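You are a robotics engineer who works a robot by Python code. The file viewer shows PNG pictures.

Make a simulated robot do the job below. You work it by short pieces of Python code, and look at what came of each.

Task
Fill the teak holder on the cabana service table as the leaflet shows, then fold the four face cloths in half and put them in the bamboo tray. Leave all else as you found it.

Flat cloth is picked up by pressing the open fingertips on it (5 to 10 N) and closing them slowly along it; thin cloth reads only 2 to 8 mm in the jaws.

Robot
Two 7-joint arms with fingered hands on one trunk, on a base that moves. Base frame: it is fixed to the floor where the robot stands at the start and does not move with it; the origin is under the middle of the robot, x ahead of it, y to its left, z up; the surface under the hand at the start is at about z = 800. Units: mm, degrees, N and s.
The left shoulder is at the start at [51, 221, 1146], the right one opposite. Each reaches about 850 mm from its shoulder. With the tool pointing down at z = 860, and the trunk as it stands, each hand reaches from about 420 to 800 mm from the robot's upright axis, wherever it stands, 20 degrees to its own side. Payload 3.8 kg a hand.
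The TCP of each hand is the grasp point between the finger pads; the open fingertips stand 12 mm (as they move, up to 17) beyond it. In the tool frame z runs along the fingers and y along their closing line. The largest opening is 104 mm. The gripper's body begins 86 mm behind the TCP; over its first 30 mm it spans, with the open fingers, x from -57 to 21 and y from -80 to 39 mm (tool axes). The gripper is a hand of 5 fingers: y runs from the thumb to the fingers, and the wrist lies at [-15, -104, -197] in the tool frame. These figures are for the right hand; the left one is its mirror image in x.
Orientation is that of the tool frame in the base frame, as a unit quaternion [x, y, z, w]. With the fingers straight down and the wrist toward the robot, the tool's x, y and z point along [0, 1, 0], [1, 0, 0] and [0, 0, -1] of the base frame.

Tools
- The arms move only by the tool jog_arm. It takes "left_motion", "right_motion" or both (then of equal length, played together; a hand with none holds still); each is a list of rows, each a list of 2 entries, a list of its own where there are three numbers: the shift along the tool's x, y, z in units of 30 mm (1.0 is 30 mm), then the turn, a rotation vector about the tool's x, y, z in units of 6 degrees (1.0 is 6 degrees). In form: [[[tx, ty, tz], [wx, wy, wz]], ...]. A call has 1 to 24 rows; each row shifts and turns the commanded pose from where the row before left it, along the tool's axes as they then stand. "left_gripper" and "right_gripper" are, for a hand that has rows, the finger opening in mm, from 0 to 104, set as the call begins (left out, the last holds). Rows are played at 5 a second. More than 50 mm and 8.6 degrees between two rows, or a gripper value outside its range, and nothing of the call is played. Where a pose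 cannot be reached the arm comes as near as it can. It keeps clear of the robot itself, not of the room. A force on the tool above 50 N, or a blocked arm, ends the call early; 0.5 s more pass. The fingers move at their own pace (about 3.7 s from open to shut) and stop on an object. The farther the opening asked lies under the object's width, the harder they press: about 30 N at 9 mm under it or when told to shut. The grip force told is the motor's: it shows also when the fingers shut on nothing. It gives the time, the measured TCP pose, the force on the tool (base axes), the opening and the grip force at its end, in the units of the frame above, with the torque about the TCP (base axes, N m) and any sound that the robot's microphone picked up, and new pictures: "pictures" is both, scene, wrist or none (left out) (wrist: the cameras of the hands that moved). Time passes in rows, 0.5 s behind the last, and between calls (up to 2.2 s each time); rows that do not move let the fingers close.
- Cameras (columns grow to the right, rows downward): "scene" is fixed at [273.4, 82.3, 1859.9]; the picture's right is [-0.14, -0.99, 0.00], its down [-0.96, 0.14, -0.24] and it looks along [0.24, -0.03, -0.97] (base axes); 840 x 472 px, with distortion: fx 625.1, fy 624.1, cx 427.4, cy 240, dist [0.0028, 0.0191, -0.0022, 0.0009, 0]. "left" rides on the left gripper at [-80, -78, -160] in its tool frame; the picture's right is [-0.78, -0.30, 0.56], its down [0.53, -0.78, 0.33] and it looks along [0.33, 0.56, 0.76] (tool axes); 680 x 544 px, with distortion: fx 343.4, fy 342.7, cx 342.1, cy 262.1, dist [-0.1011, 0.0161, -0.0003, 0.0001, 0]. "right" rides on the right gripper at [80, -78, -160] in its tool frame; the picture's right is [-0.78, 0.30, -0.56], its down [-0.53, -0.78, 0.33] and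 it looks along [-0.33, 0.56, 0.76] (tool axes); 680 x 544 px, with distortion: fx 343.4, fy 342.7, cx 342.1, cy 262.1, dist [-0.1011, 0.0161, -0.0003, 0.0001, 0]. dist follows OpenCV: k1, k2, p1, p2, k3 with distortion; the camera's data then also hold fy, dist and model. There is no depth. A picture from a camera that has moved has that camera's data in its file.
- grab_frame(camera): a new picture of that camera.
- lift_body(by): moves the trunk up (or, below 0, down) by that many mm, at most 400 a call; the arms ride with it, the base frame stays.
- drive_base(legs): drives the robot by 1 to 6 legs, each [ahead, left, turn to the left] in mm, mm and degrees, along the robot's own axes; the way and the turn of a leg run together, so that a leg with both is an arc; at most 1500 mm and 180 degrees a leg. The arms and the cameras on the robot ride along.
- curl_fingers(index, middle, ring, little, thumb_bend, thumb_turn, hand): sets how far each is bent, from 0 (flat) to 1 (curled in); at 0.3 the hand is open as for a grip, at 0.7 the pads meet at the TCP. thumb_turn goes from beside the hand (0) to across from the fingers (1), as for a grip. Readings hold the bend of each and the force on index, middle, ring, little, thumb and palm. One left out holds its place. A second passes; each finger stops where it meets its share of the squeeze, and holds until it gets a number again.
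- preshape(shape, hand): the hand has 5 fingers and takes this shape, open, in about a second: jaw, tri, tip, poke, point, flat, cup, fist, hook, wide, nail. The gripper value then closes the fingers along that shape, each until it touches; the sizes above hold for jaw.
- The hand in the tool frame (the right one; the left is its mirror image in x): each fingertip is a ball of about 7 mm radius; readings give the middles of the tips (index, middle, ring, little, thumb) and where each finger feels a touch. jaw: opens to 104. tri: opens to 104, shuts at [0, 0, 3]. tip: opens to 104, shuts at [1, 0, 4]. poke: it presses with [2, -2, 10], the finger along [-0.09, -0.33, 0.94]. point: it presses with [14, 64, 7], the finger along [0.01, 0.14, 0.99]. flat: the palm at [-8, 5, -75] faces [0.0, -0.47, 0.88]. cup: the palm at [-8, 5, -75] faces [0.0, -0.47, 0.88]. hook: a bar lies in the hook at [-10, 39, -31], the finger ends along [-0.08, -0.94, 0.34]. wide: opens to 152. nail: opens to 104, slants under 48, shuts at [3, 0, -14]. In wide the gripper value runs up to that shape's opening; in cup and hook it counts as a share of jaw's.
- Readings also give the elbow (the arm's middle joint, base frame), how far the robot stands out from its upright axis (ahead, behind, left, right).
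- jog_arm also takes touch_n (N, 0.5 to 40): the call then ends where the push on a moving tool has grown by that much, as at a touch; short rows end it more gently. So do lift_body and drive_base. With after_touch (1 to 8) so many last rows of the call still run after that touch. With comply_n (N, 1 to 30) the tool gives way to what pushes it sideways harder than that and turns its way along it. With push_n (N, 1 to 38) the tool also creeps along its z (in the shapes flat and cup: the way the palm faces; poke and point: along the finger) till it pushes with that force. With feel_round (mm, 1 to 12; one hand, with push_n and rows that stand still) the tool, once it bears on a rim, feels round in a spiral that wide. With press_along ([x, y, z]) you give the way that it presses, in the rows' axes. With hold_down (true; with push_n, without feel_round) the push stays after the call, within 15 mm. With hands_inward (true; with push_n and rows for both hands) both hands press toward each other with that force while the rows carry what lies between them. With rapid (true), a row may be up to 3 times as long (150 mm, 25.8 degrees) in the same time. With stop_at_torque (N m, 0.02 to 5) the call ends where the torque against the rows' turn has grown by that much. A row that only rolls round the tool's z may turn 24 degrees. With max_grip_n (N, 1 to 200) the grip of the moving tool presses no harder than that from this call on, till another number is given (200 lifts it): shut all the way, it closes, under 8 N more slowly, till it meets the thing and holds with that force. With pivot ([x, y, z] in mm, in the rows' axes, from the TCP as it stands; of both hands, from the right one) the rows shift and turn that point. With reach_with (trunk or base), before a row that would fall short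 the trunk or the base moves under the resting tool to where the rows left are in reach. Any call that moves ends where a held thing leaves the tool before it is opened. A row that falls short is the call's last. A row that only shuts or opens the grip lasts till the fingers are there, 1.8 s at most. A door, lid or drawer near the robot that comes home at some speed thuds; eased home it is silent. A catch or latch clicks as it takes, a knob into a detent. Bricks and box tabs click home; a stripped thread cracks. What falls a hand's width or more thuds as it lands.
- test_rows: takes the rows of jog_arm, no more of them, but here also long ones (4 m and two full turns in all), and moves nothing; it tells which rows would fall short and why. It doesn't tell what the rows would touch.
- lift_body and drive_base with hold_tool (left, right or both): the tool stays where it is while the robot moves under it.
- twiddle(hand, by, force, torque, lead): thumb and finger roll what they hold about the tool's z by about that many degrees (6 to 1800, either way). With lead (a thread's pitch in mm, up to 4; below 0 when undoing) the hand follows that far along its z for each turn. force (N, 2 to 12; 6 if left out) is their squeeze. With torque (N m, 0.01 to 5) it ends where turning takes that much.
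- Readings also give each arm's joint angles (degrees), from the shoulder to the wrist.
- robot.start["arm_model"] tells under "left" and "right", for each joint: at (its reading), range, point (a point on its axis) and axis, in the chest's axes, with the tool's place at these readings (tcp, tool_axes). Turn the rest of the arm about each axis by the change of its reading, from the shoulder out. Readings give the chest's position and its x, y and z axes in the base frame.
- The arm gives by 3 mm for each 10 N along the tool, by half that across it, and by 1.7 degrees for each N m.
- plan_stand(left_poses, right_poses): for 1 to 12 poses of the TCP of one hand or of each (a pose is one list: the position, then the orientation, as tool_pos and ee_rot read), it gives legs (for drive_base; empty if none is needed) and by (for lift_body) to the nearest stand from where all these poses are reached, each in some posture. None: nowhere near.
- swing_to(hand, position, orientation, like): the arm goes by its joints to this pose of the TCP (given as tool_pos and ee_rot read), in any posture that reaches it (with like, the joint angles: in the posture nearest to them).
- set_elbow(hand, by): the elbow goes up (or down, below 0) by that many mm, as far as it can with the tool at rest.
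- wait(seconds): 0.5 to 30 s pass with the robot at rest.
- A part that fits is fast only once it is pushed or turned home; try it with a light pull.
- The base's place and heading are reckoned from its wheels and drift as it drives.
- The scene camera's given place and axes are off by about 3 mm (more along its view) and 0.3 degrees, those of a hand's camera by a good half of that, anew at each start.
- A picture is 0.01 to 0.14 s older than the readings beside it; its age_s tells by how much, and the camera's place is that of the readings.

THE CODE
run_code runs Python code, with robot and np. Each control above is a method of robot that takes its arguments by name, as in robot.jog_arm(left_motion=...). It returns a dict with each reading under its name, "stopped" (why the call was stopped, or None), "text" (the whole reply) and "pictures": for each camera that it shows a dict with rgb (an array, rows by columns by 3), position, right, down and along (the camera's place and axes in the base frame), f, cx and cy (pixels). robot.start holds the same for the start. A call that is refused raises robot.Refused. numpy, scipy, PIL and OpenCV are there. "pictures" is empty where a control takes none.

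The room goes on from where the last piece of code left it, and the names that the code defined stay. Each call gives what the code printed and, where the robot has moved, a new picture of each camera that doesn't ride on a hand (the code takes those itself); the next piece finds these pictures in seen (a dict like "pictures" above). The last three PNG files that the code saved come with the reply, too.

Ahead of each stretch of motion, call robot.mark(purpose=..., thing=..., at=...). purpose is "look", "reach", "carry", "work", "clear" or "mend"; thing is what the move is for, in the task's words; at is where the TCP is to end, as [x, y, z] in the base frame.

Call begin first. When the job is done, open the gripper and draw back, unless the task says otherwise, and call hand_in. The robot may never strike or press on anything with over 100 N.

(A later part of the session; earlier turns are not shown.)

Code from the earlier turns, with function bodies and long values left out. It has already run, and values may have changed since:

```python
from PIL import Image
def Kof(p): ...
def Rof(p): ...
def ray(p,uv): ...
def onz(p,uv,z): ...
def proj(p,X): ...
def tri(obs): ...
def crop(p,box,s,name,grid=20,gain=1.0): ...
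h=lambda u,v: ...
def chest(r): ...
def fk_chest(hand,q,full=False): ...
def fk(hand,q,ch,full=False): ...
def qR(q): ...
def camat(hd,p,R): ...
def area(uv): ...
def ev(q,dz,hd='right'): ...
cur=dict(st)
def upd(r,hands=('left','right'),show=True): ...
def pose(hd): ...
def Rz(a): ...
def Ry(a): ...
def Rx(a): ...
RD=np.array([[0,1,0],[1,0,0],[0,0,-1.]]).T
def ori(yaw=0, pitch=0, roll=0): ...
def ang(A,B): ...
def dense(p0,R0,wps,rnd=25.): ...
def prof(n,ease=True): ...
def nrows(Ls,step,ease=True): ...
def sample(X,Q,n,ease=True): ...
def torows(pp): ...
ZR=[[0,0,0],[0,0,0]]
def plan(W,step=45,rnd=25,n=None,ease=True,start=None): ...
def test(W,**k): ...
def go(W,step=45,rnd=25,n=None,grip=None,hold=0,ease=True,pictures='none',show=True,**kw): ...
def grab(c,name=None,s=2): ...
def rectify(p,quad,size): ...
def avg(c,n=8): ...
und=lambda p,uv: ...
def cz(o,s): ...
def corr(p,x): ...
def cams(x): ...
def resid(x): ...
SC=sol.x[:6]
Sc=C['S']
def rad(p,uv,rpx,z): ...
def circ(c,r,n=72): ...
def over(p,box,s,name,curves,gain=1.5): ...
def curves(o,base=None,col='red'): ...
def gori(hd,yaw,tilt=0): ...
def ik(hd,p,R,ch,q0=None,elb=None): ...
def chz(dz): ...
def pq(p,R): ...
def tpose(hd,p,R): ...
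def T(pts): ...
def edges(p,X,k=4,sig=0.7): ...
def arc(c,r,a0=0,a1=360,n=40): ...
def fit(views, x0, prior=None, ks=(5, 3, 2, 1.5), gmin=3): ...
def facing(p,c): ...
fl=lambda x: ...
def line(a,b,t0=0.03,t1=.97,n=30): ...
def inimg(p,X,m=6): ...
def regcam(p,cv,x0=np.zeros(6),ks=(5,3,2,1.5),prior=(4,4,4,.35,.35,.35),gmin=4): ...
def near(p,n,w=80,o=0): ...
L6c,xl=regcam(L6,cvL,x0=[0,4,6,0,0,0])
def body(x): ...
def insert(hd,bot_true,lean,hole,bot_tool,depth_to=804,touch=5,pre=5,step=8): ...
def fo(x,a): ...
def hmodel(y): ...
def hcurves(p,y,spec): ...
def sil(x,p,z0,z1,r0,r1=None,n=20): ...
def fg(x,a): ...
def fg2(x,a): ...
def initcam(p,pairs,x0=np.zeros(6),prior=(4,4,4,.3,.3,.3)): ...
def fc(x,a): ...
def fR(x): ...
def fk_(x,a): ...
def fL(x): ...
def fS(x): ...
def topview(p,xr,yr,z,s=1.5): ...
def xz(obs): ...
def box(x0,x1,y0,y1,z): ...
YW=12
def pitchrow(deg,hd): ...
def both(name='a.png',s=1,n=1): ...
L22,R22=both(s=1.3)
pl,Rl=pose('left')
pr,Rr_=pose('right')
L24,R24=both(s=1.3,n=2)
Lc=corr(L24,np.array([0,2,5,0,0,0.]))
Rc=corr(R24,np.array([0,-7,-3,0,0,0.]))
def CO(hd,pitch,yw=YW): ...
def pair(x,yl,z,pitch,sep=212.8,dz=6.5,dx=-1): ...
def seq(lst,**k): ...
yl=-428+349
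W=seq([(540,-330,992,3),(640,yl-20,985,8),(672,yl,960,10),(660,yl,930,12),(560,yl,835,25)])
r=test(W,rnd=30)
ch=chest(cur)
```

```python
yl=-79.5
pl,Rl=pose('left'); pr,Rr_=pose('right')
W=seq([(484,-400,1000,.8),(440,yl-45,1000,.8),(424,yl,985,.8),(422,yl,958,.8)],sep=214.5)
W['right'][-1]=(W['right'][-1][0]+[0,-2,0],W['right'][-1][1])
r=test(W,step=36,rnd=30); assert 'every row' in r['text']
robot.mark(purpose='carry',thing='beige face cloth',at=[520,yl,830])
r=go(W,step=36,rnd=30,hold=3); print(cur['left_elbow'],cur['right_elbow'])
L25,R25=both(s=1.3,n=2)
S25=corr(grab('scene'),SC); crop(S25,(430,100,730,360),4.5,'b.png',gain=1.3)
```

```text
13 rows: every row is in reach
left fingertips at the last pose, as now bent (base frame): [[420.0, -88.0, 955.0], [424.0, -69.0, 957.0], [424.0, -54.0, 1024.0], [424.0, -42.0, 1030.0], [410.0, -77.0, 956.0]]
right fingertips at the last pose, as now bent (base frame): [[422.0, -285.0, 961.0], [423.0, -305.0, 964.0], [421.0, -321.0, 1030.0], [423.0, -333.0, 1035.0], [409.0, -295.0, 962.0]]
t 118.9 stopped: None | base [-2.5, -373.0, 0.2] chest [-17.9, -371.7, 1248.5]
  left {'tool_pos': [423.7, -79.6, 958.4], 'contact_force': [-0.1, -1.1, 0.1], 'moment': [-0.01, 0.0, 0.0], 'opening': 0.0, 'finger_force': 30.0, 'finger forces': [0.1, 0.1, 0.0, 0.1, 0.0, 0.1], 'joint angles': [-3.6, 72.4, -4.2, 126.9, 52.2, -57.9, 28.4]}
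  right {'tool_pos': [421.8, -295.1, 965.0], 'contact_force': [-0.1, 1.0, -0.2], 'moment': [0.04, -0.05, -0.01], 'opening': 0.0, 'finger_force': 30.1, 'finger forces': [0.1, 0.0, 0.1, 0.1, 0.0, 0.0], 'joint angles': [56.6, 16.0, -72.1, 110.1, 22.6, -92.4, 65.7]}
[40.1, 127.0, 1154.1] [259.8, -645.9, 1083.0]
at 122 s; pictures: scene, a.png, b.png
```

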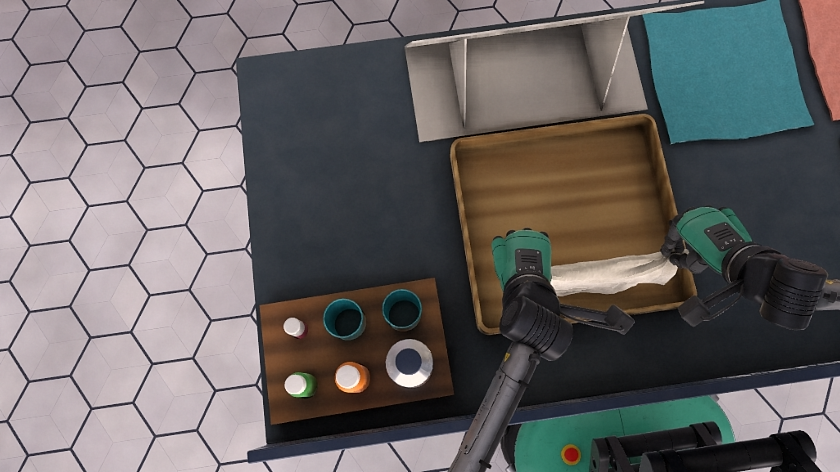

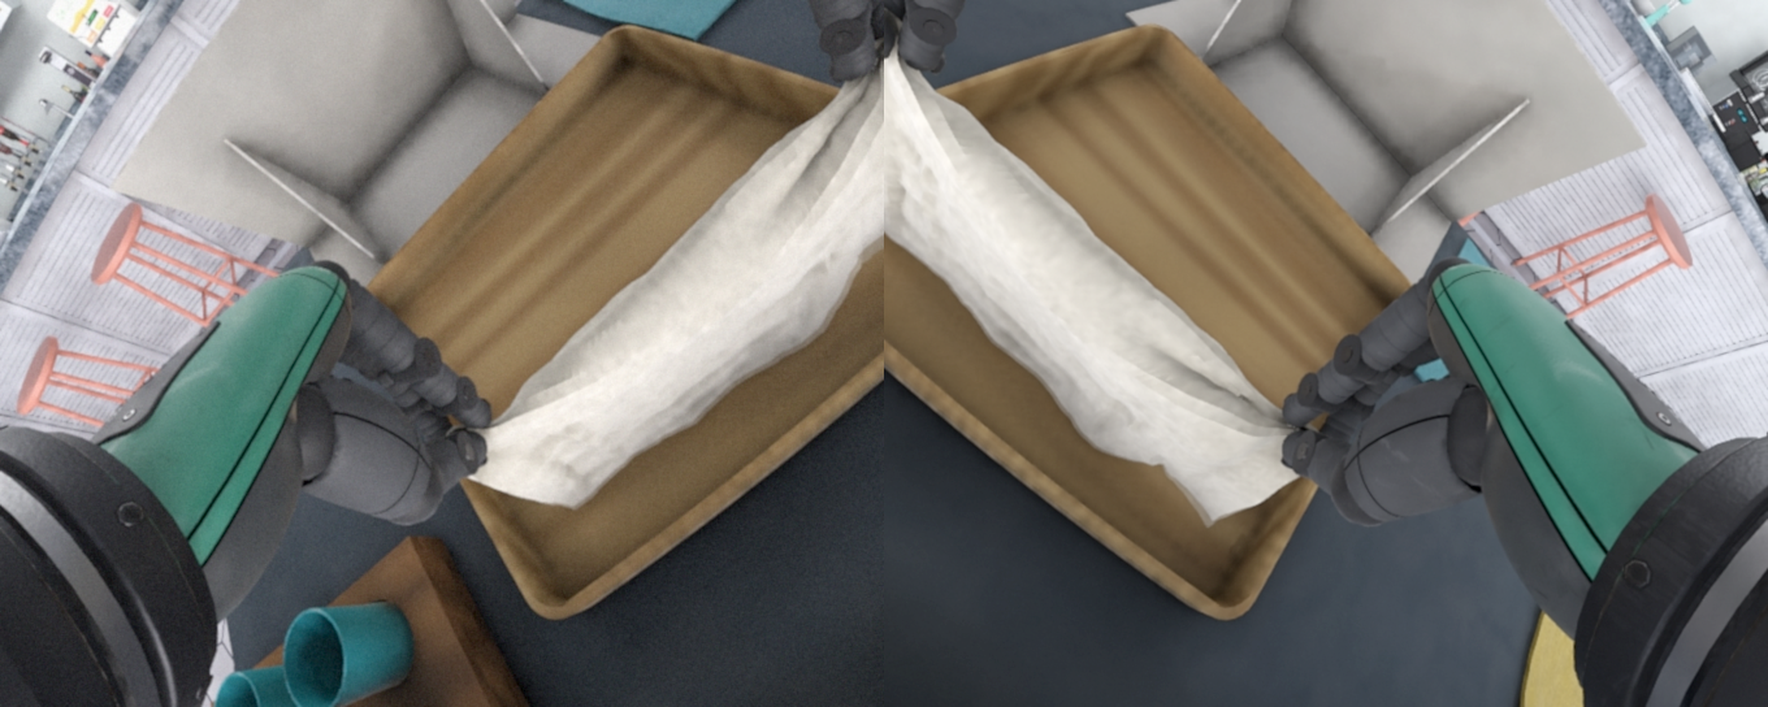

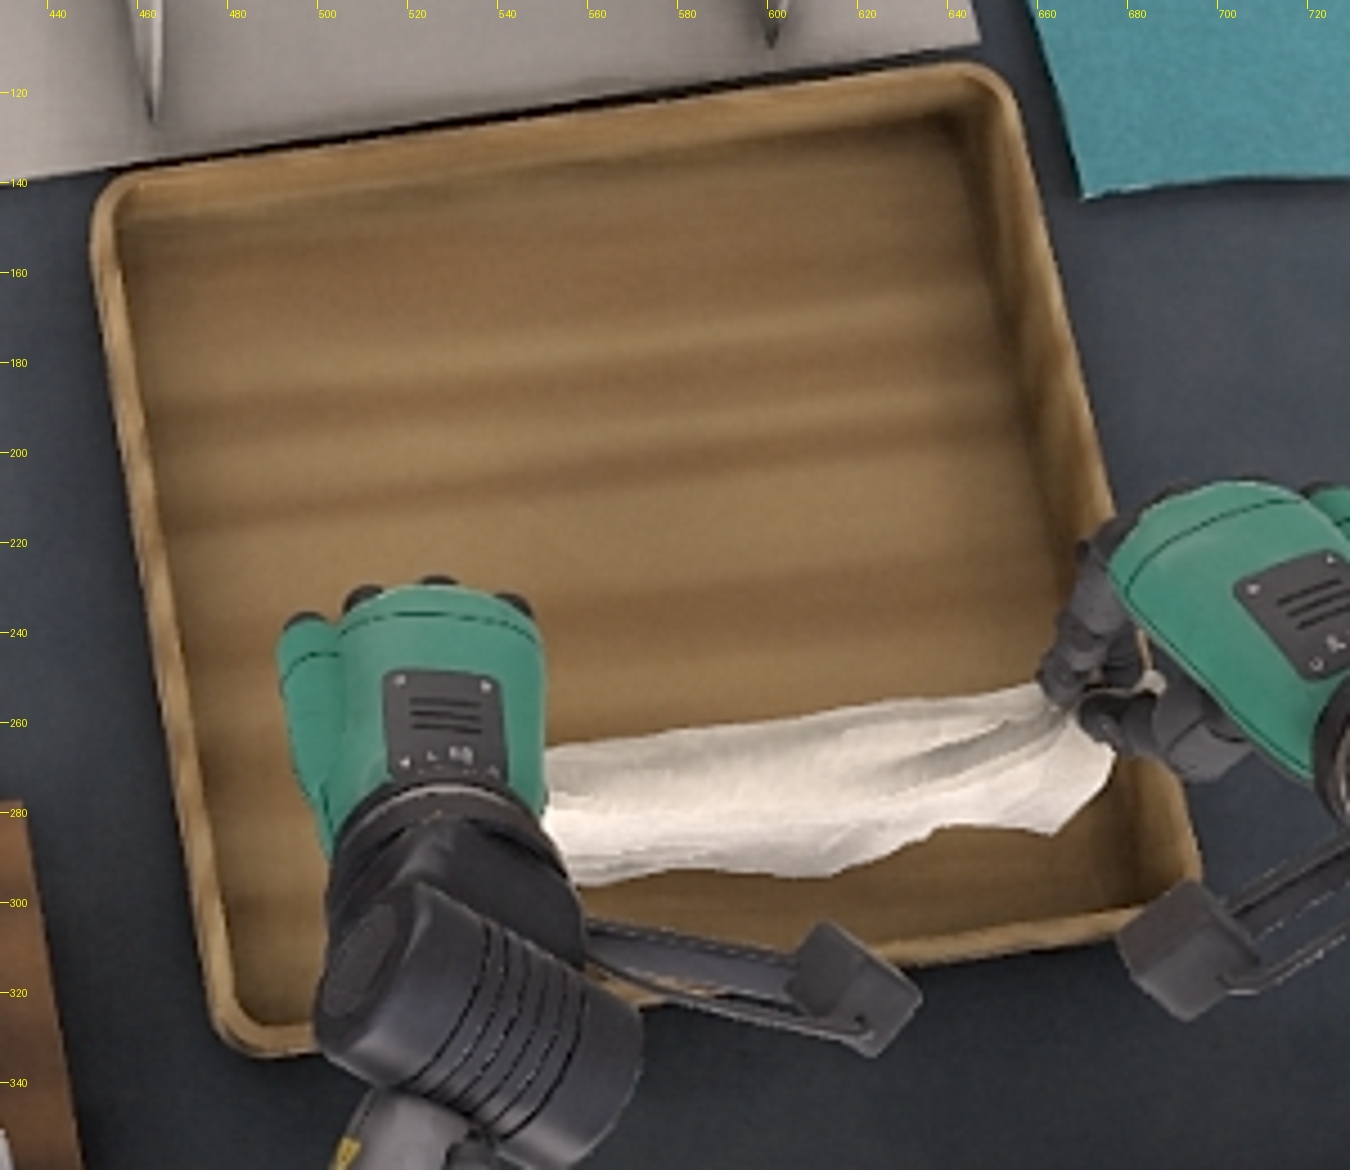

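```python
print([onz(Sc,uv,830).round().tolist() for uv in ((560,296),(585,293),(612,294),(640,283),(663,284))])
W=seq([(411,yl,946,.8),(413,yl,933,.8),(440,yl,904,.8),(490,yl,853,.8),(512,yl,836,.8),(520,yl,833,.8)],sep=215.5)
r=test(W,step=14,rnd=8); assert 'every row' in r['text']
r=go(W,step=14,rnd=8,hold=2); print(cur['left_elbow'],cur['right_elbow'])
L26,R26=both(s=1.3,n=2)
S26=corr(grab('scene'),SC); crop(S26,(430,100,730,360),4.5,'b.png',gain=1.3)
```

```text
[[399.0, -152.0, 830.0], [398.0, -194.0, 830.0], [390.0, -238.0, 830.0], [401.0, -288.0, 830.0], [394.0, -325.0, 830.0]]
15 rows: every row is in reach
left fingertips at the last pose, as now bent (base frame): [[517.0, -88.0, 830.0], [520.0, -69.0, 831.0], [520.0, -54.0, 898.0], [520.0, -42.0, 904.0], [506.0, -78.0, 831.0]]
right fingertips at the last pose, as now bent (base frame): [[519.0, -285.0, 835.0], [520.0, -305.0, 839.0], [518.0, -321.0, 904.0], [520.0, -333.0, 909.0], [506.0, -295.0, 836.0]]
t 125.5 stopped: None | base [-2.5, -373.0, 0.2] chest [-17.8, -371.8, 1249.2]
  left {'tool_pos': [519.3, -80.2, 832.8], 'contact_force': [-0.2, -1.6, 0.3], 'moment': [-0.02, 0.01, 0.01], 'opening': 0.0, 'finger_force': 30.4, 'finger forces': [0.0, 0.1, 0.0, 0.0, 0.0, 0.1], 'joint angles': [19.1, 47.2, -27.0, 94.5, 41.8, -51.8, 11.9]}
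  right {'tool_pos': [519.5, -295.8, 839.0], 'contact_force': [-0.4, 1.4, 0.1], 'moment': [0.04, -0.05, -0.01], 'opening': 0.0, 'finger_force': 29.8, 'finger forces': [0.0, 0.0, 0.1, 0.1, 0.0, 0.1], 'joint angles': [54.4, 10.4, -76.5, 78.3, 19.6, -65.6, 60.4]}
[104.1, 55.2, 1054.9] [255.0, -616.9, 1070.9]
at 126 s; pictures: scene, a.png, b.png
```

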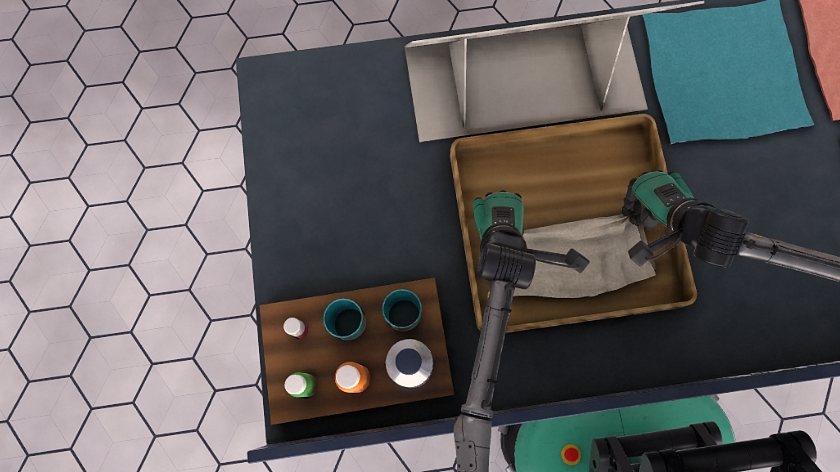

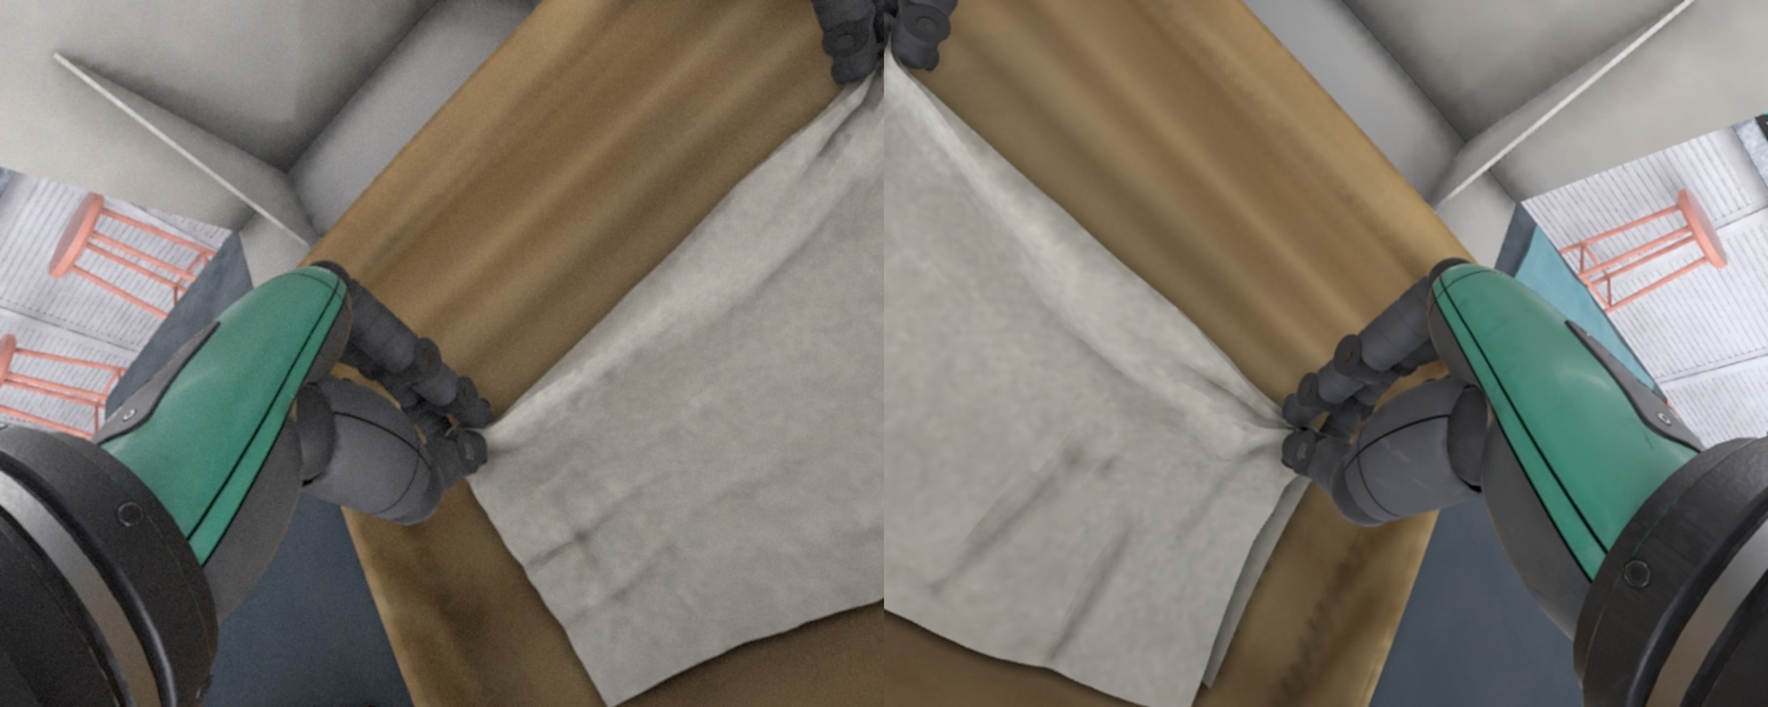

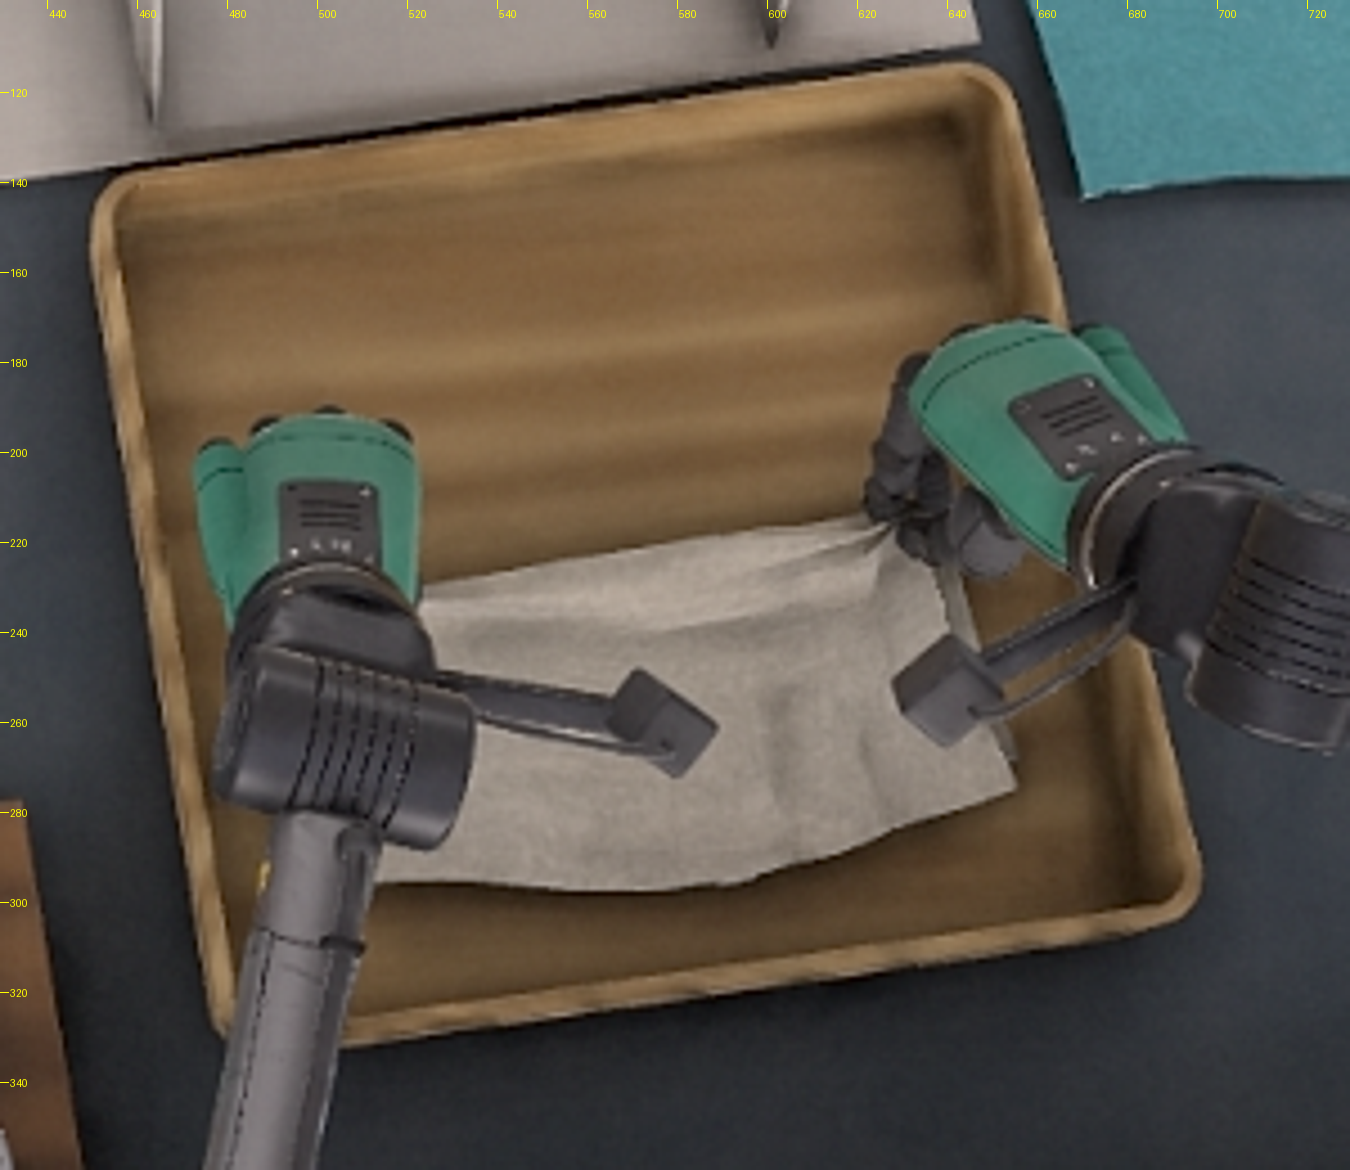

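```python
print('other table leg',onz(L6c,h(1237,437),0),onz(L6c,h(1300,795),0))
robot.mark(purpose='clear',thing='beige face cloth',at=[525,-80,900])
r=go(seq([(520,yl-1,830,.8)],sep=213),n=2,hold=3,grip={'left':26,'right':26})
r=go(seq([(523,yl-1,850,.8),(520,yl-12,895,.8),(495,-200,905,.8),(478,-366,902,.8)],sep=213),step=40,rnd=20,grip={'left':52,'right':52}); print(cur['left_elbow'],cur['right_elbow'])
S27=corr(avg('scene',2),SC); crop(S27,(430,100,730,360),4.5,'b.png',gain=1.3)
```

```text
other table leg [ -163.5 -3957.2     0. ] [ -763.7 -1755.1     0. ]
t 126.9 stopped: None | base [-2.5, -373.0, 0.2] chest [-17.8, -371.9, 1249.2]
  left {'tool_pos': [520.8, -79.7, 829.9], 'contact_force': [-0.1, 0.2, -0.1], 'moment': [-0.03, -0.02, -0.01], 'opening': 27.6, 'finger_force': 0.0, 'finger forces': [0.0, 0.1, 0.0, 0.0, 0.0, 0.1], 'joint angles': [19.3, 46.9, -27.2, 93.8, 41.7, -51.4, 11.6]}
  right {'tool_pos': [519.1, -293.0, 836.6], 'contact_force': [-0.5, -0.4, -0.2], 'moment': [0.06, -0.08, 0.01], 'opening': 25.5, 'finger_force': 0.1, 'finger forces': [0.0, 0.0, 0.1, 0.0, 0.0, 0.0], 'joint angles': [54.2, 9.6, -76.6, 77.4, 19.1, -65.7, 60.9]}
t 129.7 stopped: None | base [-2.5, -373.0, 0.2] chest [-17.6, -372.0, 1248.4]
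  left {'tool_pos': [477.2, -366.7, 901.3], 'contact_force': [-0.2, 0.2, -0.1], 'moment': [-0.03, -0.03, -0.01], 'opening': 52.0, 'finger_force': 0.0, 'finger forces': [0.0, 0.0, 0.0, 0.0, 0.0, 0.0], 'joint angles': [31.3, 17.2, -47.7, 105.7, 9.0, -81.3, 39.1]}
  right {'tool_pos': [478.1, -579.7, 908.7], 'contact_force': [-0.3, 0.0, 0.1], 'moment': [0.0, -0.03, 0.0], 'opening': 51.1, 'finger_force': 0.0, 'finger forces': [0.0, 0.0, 0.0, 0.1, 0.0, 0.1], 'joint angles': [47.8, 63.7, -63.5, 115.5, 40.8, -55.5, 45.2]}
[174.9, -85.1, 1005.1] [139.9, -843.1, 1146.9]
at 130 s; pictures: scene, b.png
```

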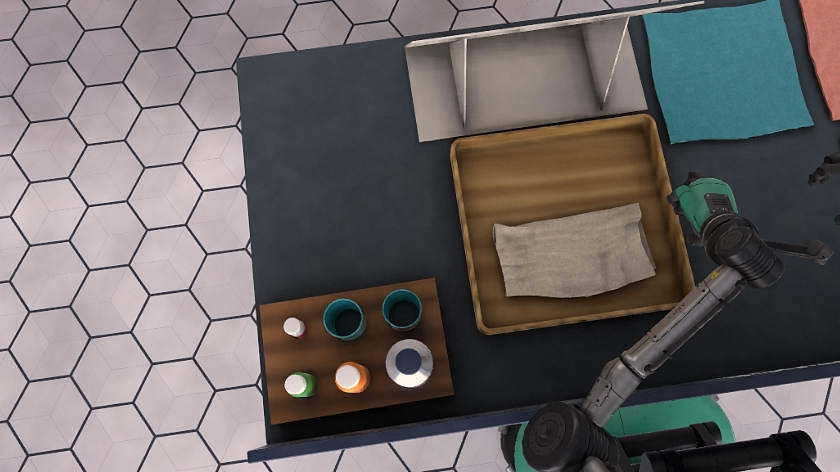

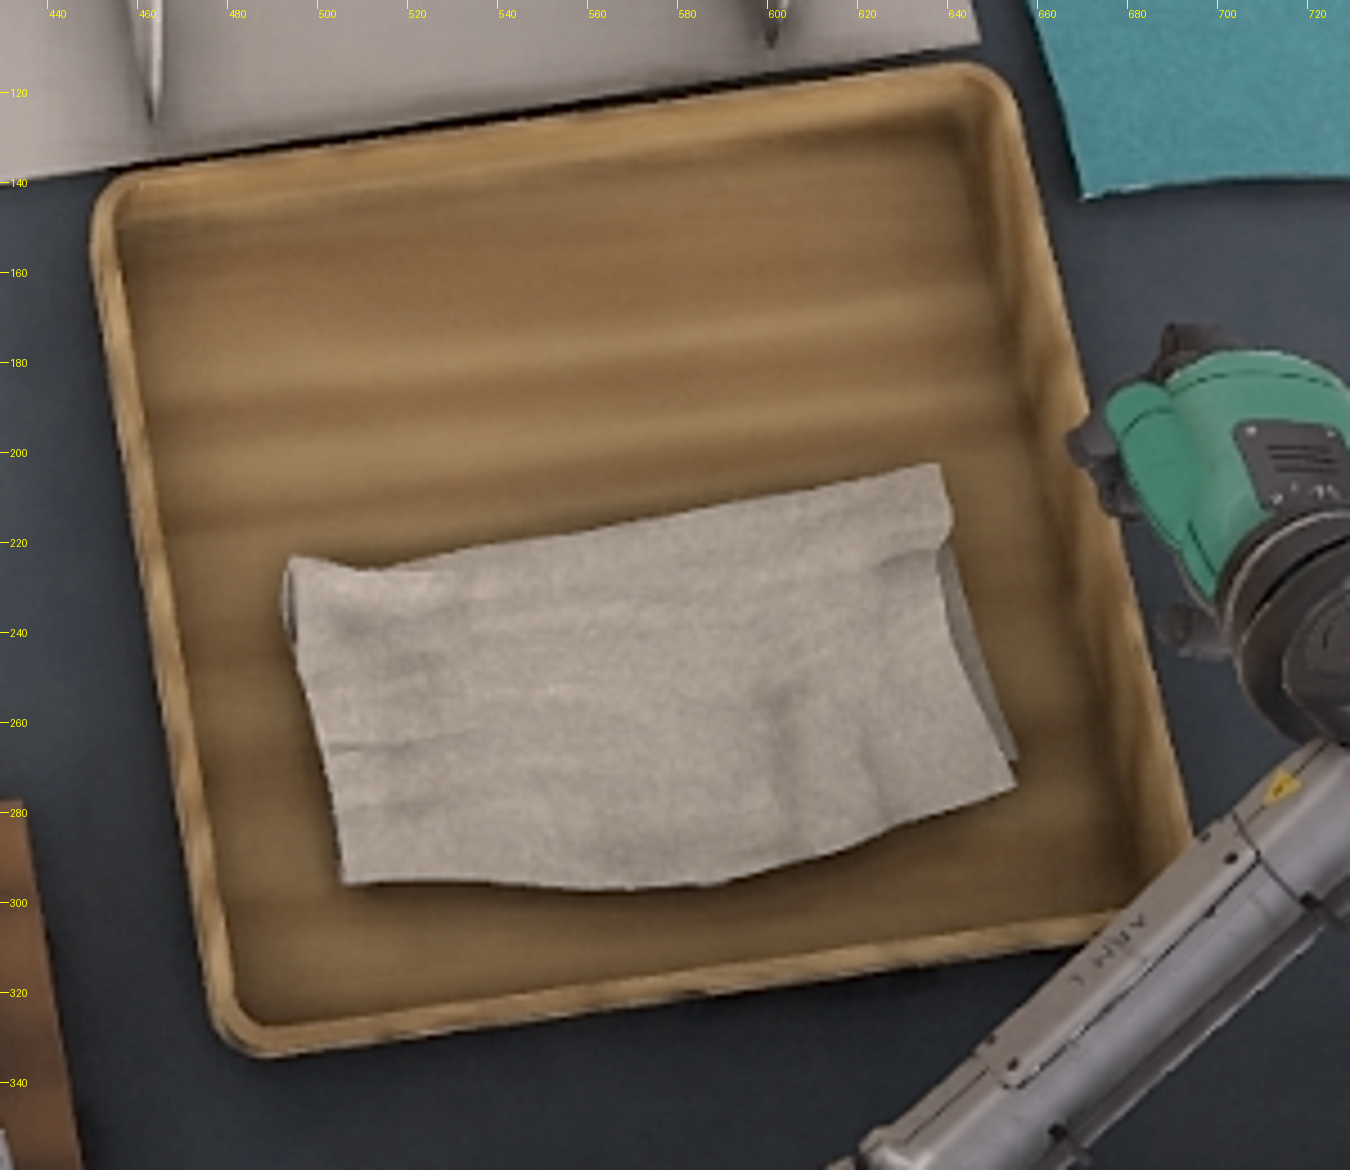

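```python
topview(S27,(340,710),(-390,10),820,s=2).save('c.png')
R27=avg('right',2)
robot.mark(purpose='reach',thing='yellow face cloth',at=[477,-728,812])
r=upd(robot.drive_base(legs=[[0,-363,0]]))
L28=avg('left',3); R28=avg('right',3)
im=Image.new('RGB',(1600,880)); im.paste(topview(L28,(280,720),(-1040,-640),803,s=2),(0,0)); im.paste(topview(R28,(280,720),(-1040,-640),811,s=2),(800,0)); im.save('a.png')
Image.fromarray(R27['rgb']).resize((1360,1088)).save('b.png')
```

```text
t 132.2 stopped: None | base [-1.6, -735.6, 0.2] chest [-15.4, -739.7, 1248.1]
  left {'tool_pos': [479.4, -733.1, 901.4], 'contact_force': [0.0, -0.1, 0.1], 'moment': [0.0, 0.0, -0.01], 'opening': 52.0, 'finger_force': 0.1, 'finger forces': [0.1, 0.1, 0.1, 0.0, 0.0, 0.1], 'joint angles': [31.5, 17.1, -47.5, 105.5, 9.6, -81.6, 38.8]}
  right {'tool_pos': [480.5, -946.6, 907.8], 'contact_force': [-0.6, -0.7, 0.0], 'moment': [0.08, -0.08, 0.01], 'opening': 51.1, 'finger_force': 0.1, 'finger forces': [0.0, 0.0, 0.0, 0.1, 0.0, 0.0], 'joint angles': [47.8, 63.7, -63.5, 115.5, 40.8, -55.4, 45.2]}
at 132 s; pictures: scene, c.png, a.png, b.png
```

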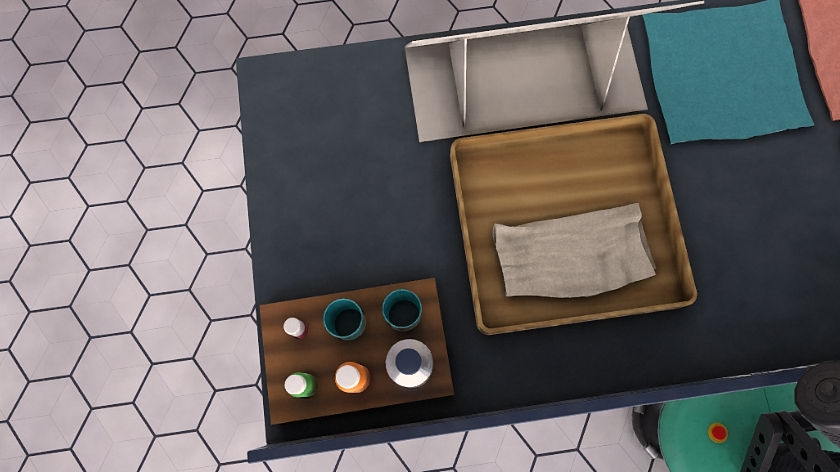

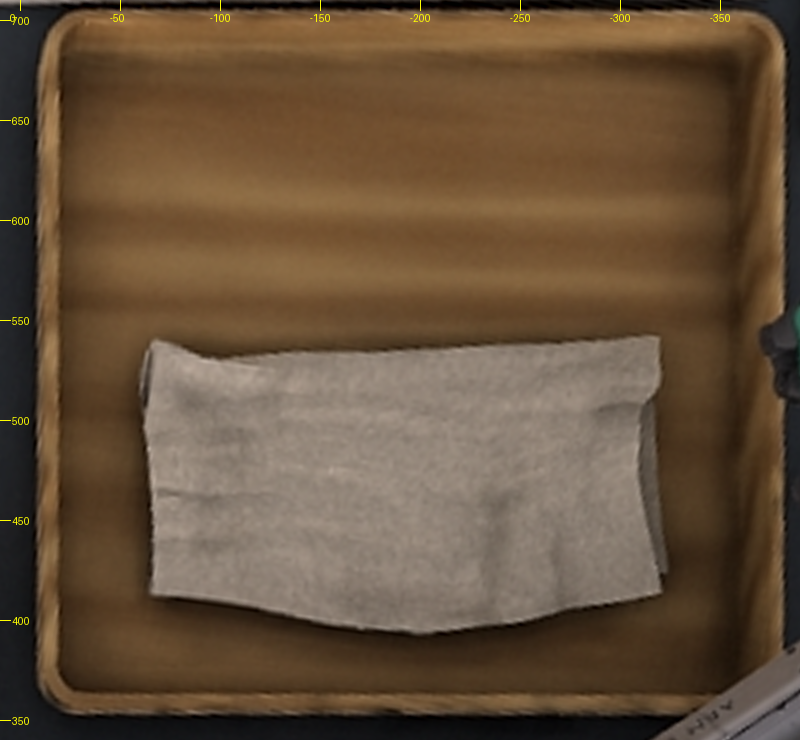

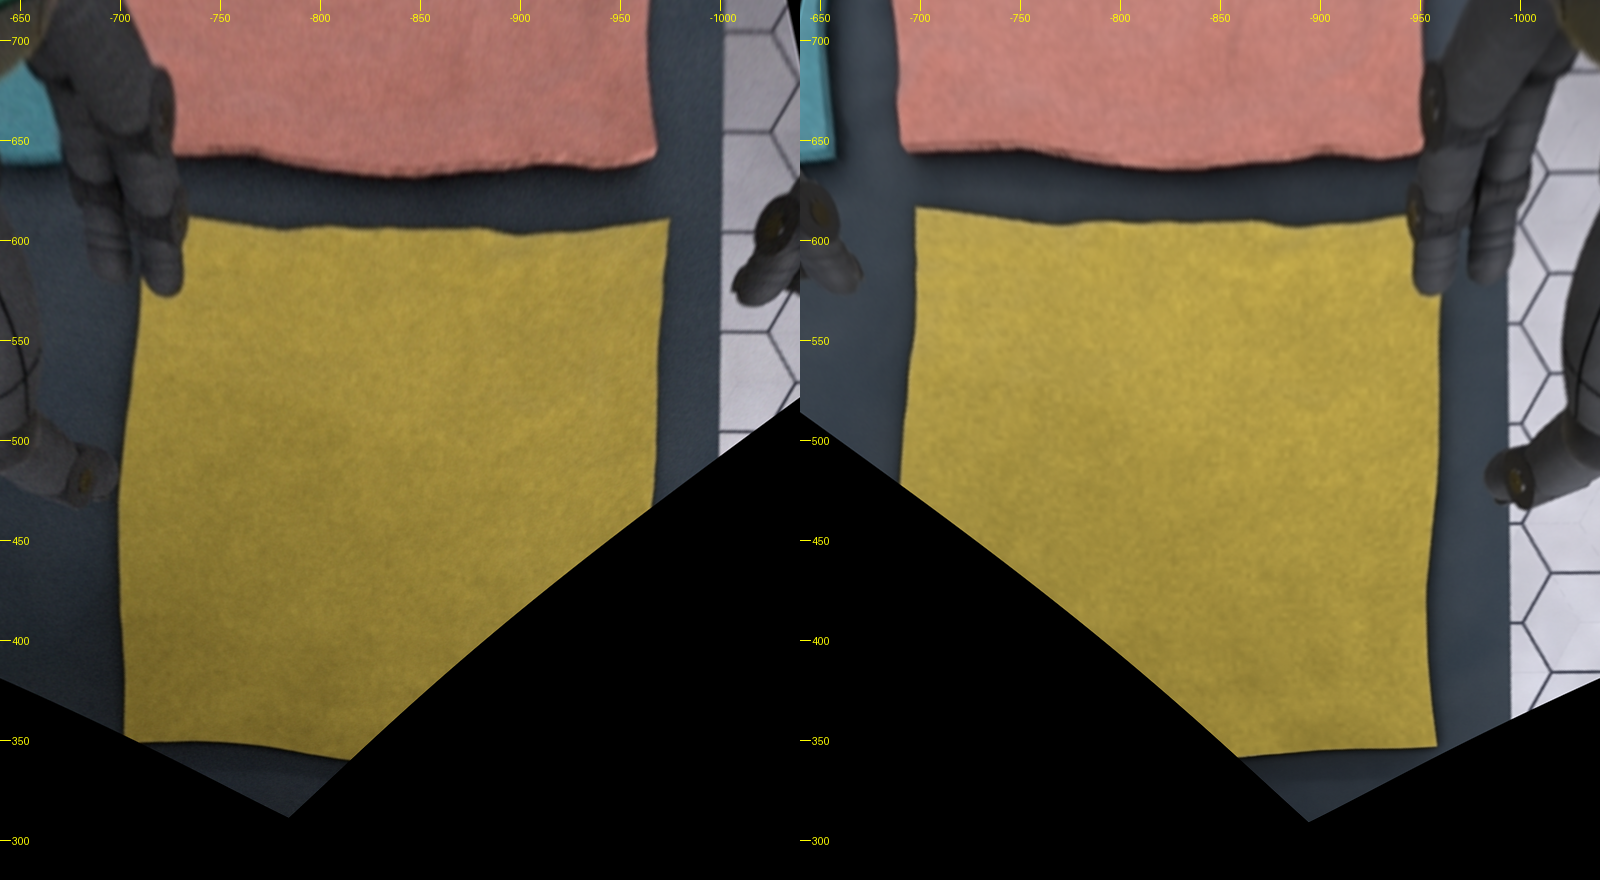

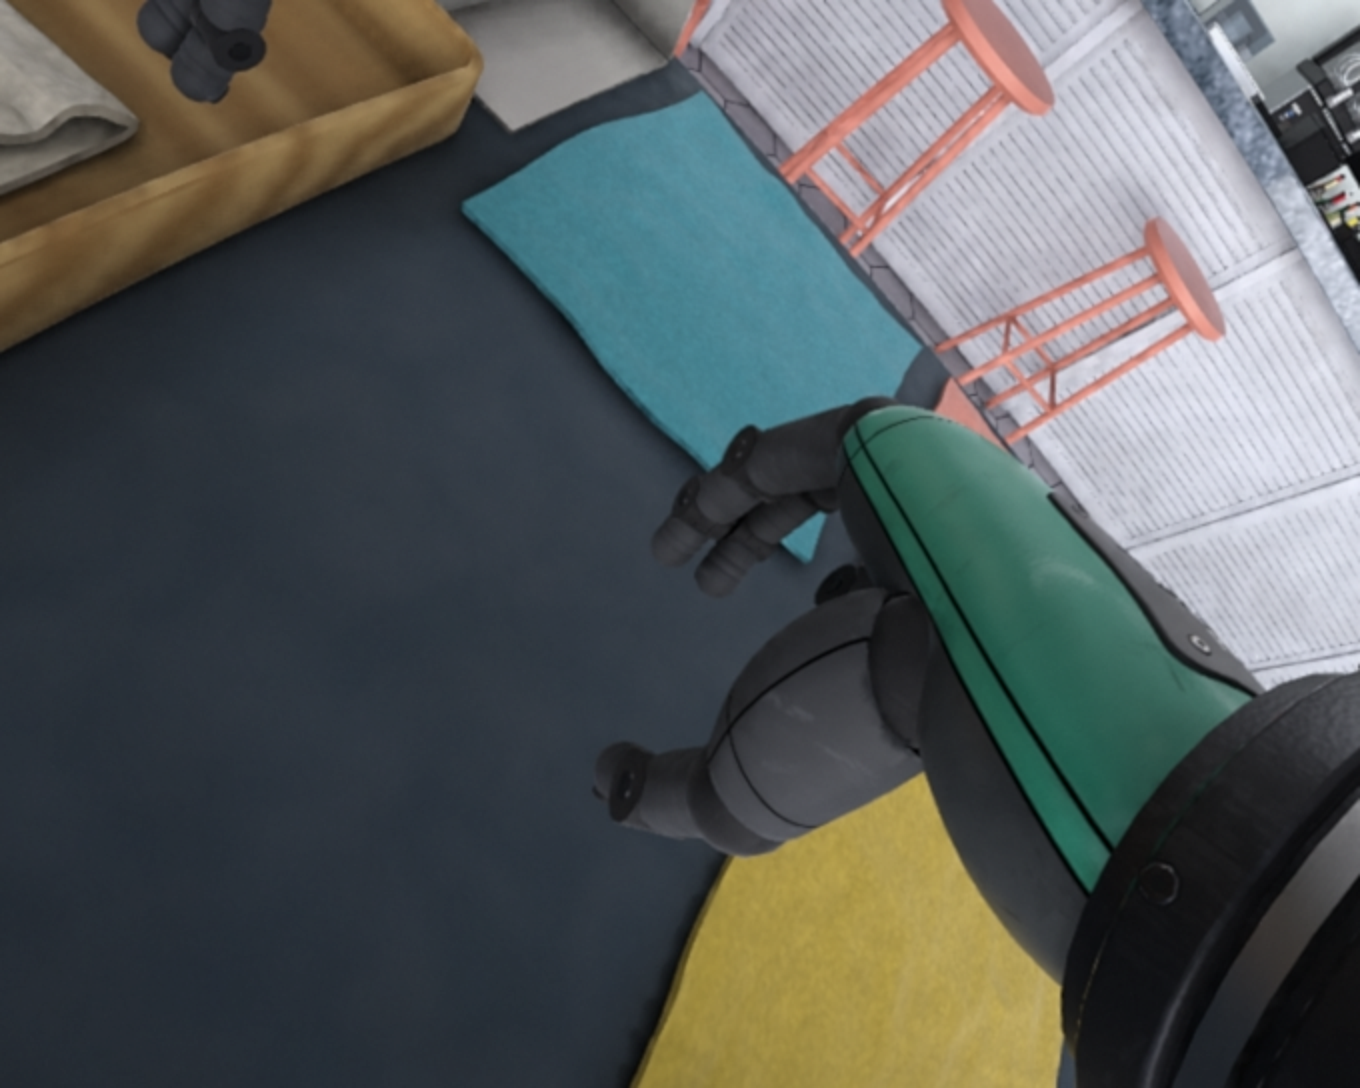

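```python
def press(pL,pR,pitch=(.7,.7),step=25,yw=YW):
    r=go({'left':[(np.array(pL,float),CO('left',pitch[0],yw))],'right':[(np.array(pR,float),CO('right',pitch[1],yw))]},step=step); assert not r['stopped']
    r=upd(robot.jog_arm(left_motion=[ZR]*6,right_motion=[ZR]*6,push_n=7))
    for hd in('left','right'): print(hd,'load offset x',round(-1000*cur[hd+'_moment'][1]/cur[hd+'_contact_force'][2],1))
    return r
r=press([476.5,-722.5,821],[475.5,-935.5,826])
L29,R29=both(s=1.0)
```

```text
t 133.7 stopped: None | base [-1.5, -736.1, 0.2] chest [-15.5, -736.6, 1248.2]
  left {'tool_pos': [476.4, -720.1, 820.6], 'contact_force': [-0.2, -0.2, 0.0], 'moment': [0.03, -0.03, 0.02], 'opening': 52.0, 'finger_force': 0.2, 'finger forces': [0.0, 0.0, 0.0, 0.1, 0.1, 0.1], 'joint angles': [25.7, 18.7, -49.0, 98.1, 6.1, -69.0, 40.0]}
  right {'tool_pos': [475.4, -934.0, 826.1], 'contact_force': [-0.2, -0.2, 0.2], 'moment': [0.02, -0.02, 0.01], 'opening': 51.1, 'finger_force': 0.1, 'finger forces': [0.1, 0.0, 0.0, 0.0, 0.0, 0.1], 'joint angles': [40.4, 57.5, -66.4, 107.6, 29.3, -49.0, 49.6]}
t 135.2 stopped: None | base [-1.5, -736.1, 0.2] chest [-16.8, -736.5, 1248.1]
  left {'tool_pos': [476.3, -720.4, 813.6], 'contact_force': [-0.1, 1.2, 8.5], 'moment': [0.04, 0.18, 0.02], 'opening': 52.4, 'finger_force': 0.1, 'finger forces': [0.0, 0.0, 0.1, 0.1, 0.0, 0.0], 'joint angles': [25.3, 18.4, -49.2, 96.9, 5.5, -67.7, 40.2]}
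  right {'tool_pos': [475.8, -933.1, 817.0], 'contact_force': [-0.1, -1.1, 6.4], 'moment': [0.0, -0.06, 0.03], 'opening': 52.2, 'finger_force': 0.0, 'finger forces': [0.0, 0.0, 0.1, 0.1, 0.0, 0.0], 'joint angles': [39.7, 56.5, -66.5, 106.0, 28.1, -47.9, 49.8]}
left load offset x -21.2
right load offset x 9.4
at 135 s; pictures: scene, a.png
```

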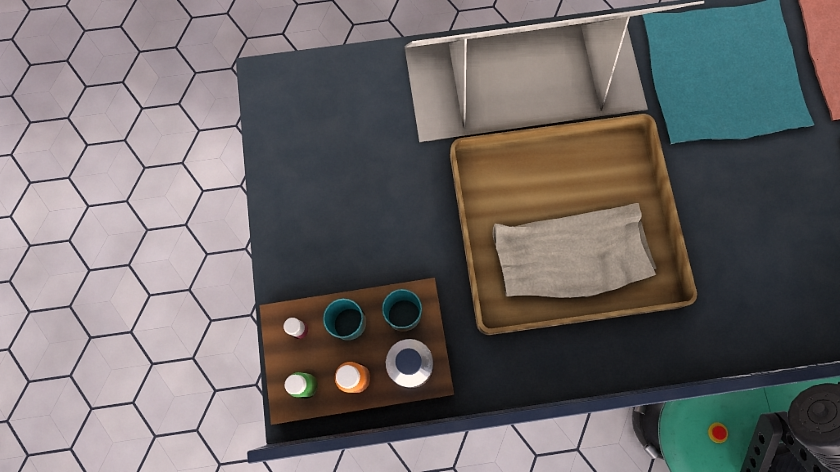

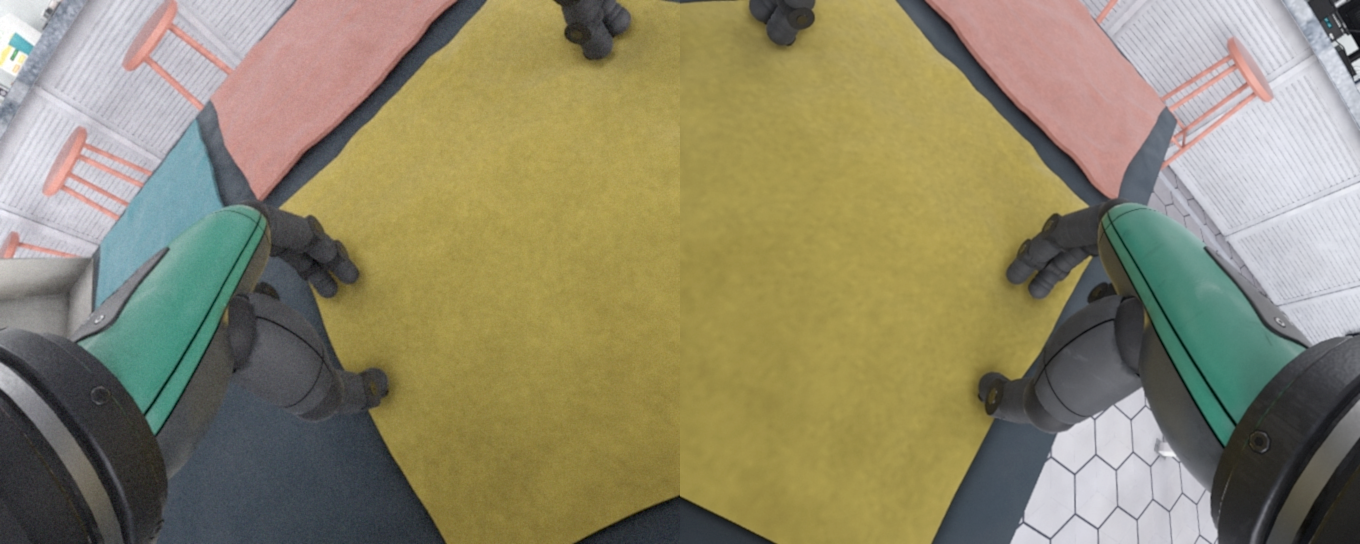

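```python
def pinch():
    rows={}
    for hd in('left','right'):
        off=-1000*cur[hd+'_moment'][1]/cur[hd+'_contact_force'][2]
        rows[hd+'_motion']=[pitchrow(float(np.clip(off/20,-1.5,1.5)),hd)]+[ZR]*10
    r=upd(robot.jog_arm(**rows,left_gripper=0,right_gripper=0,push_n=7,max_grip_n=30)); print(cur['left_fingertips'],cur['right_fingertips']); return r
robot.mark(purpose='work',thing='yellow face cloth (fold)',at=[486,-720,1000])
pinch()
L30,R30=both(s=1.3)
im=Image.new('RGB',(1200,660)); im.paste(topview(L30,(280,720),(-1040,-640),804),(0,0)); im.paste(topview(R30,(280,720),(-1040,-640),809),(600,0)); im.save('b.png')
```

```text
t 138.0 stopped: None | base [-1.5, -736.1, 0.2] chest [-16.6, -736.4, 1248.1]
  left {'tool_pos': [476.5, -721.7, 813.1], 'contact_force': [0.5, -2.1, 5.7], 'moment': [-0.01, -0.08, -0.01], 'opening': 12.9, 'finger_force': 30.7, 'finger forces': [0.0, 0.0, 0.1, 0.1, 0.1, 0.1], 'joint angles': [25.6, 18.1, -49.1, 96.4, 6.2, -68.0, 39.8]}
  right {'tool_pos': [477.2, -932.8, 817.7], 'contact_force': [1.6, 0.0, 9.8], 'moment': [0.17, -0.01, 0.02], 'opening': 4.6, 'finger_force': 29.6, 'finger forces': [0.0, 0.0, 0.0, 0.1, 0.1, 0.1], 'joint angles': [39.3, 56.6, -66.3, 106.2, 27.0, -47.5, 50.4]}
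[[-7.0, 14.2, 3.9], [8.0, 14.5, 1.5], [25.1, -7.6, -62.5], [36.0, -6.4, -67.8], [-0.6, 5.1, -3.3]] [[8.1, 2.6, 4.0], [-7.2, 3.4, 0.6], [-24.9, -6.2, -62.6], [-36.4, -8.0, -68.8], [2.0, -12.9, 0.1]]
at 139 s; pictures: scene, a.png, b.png
```

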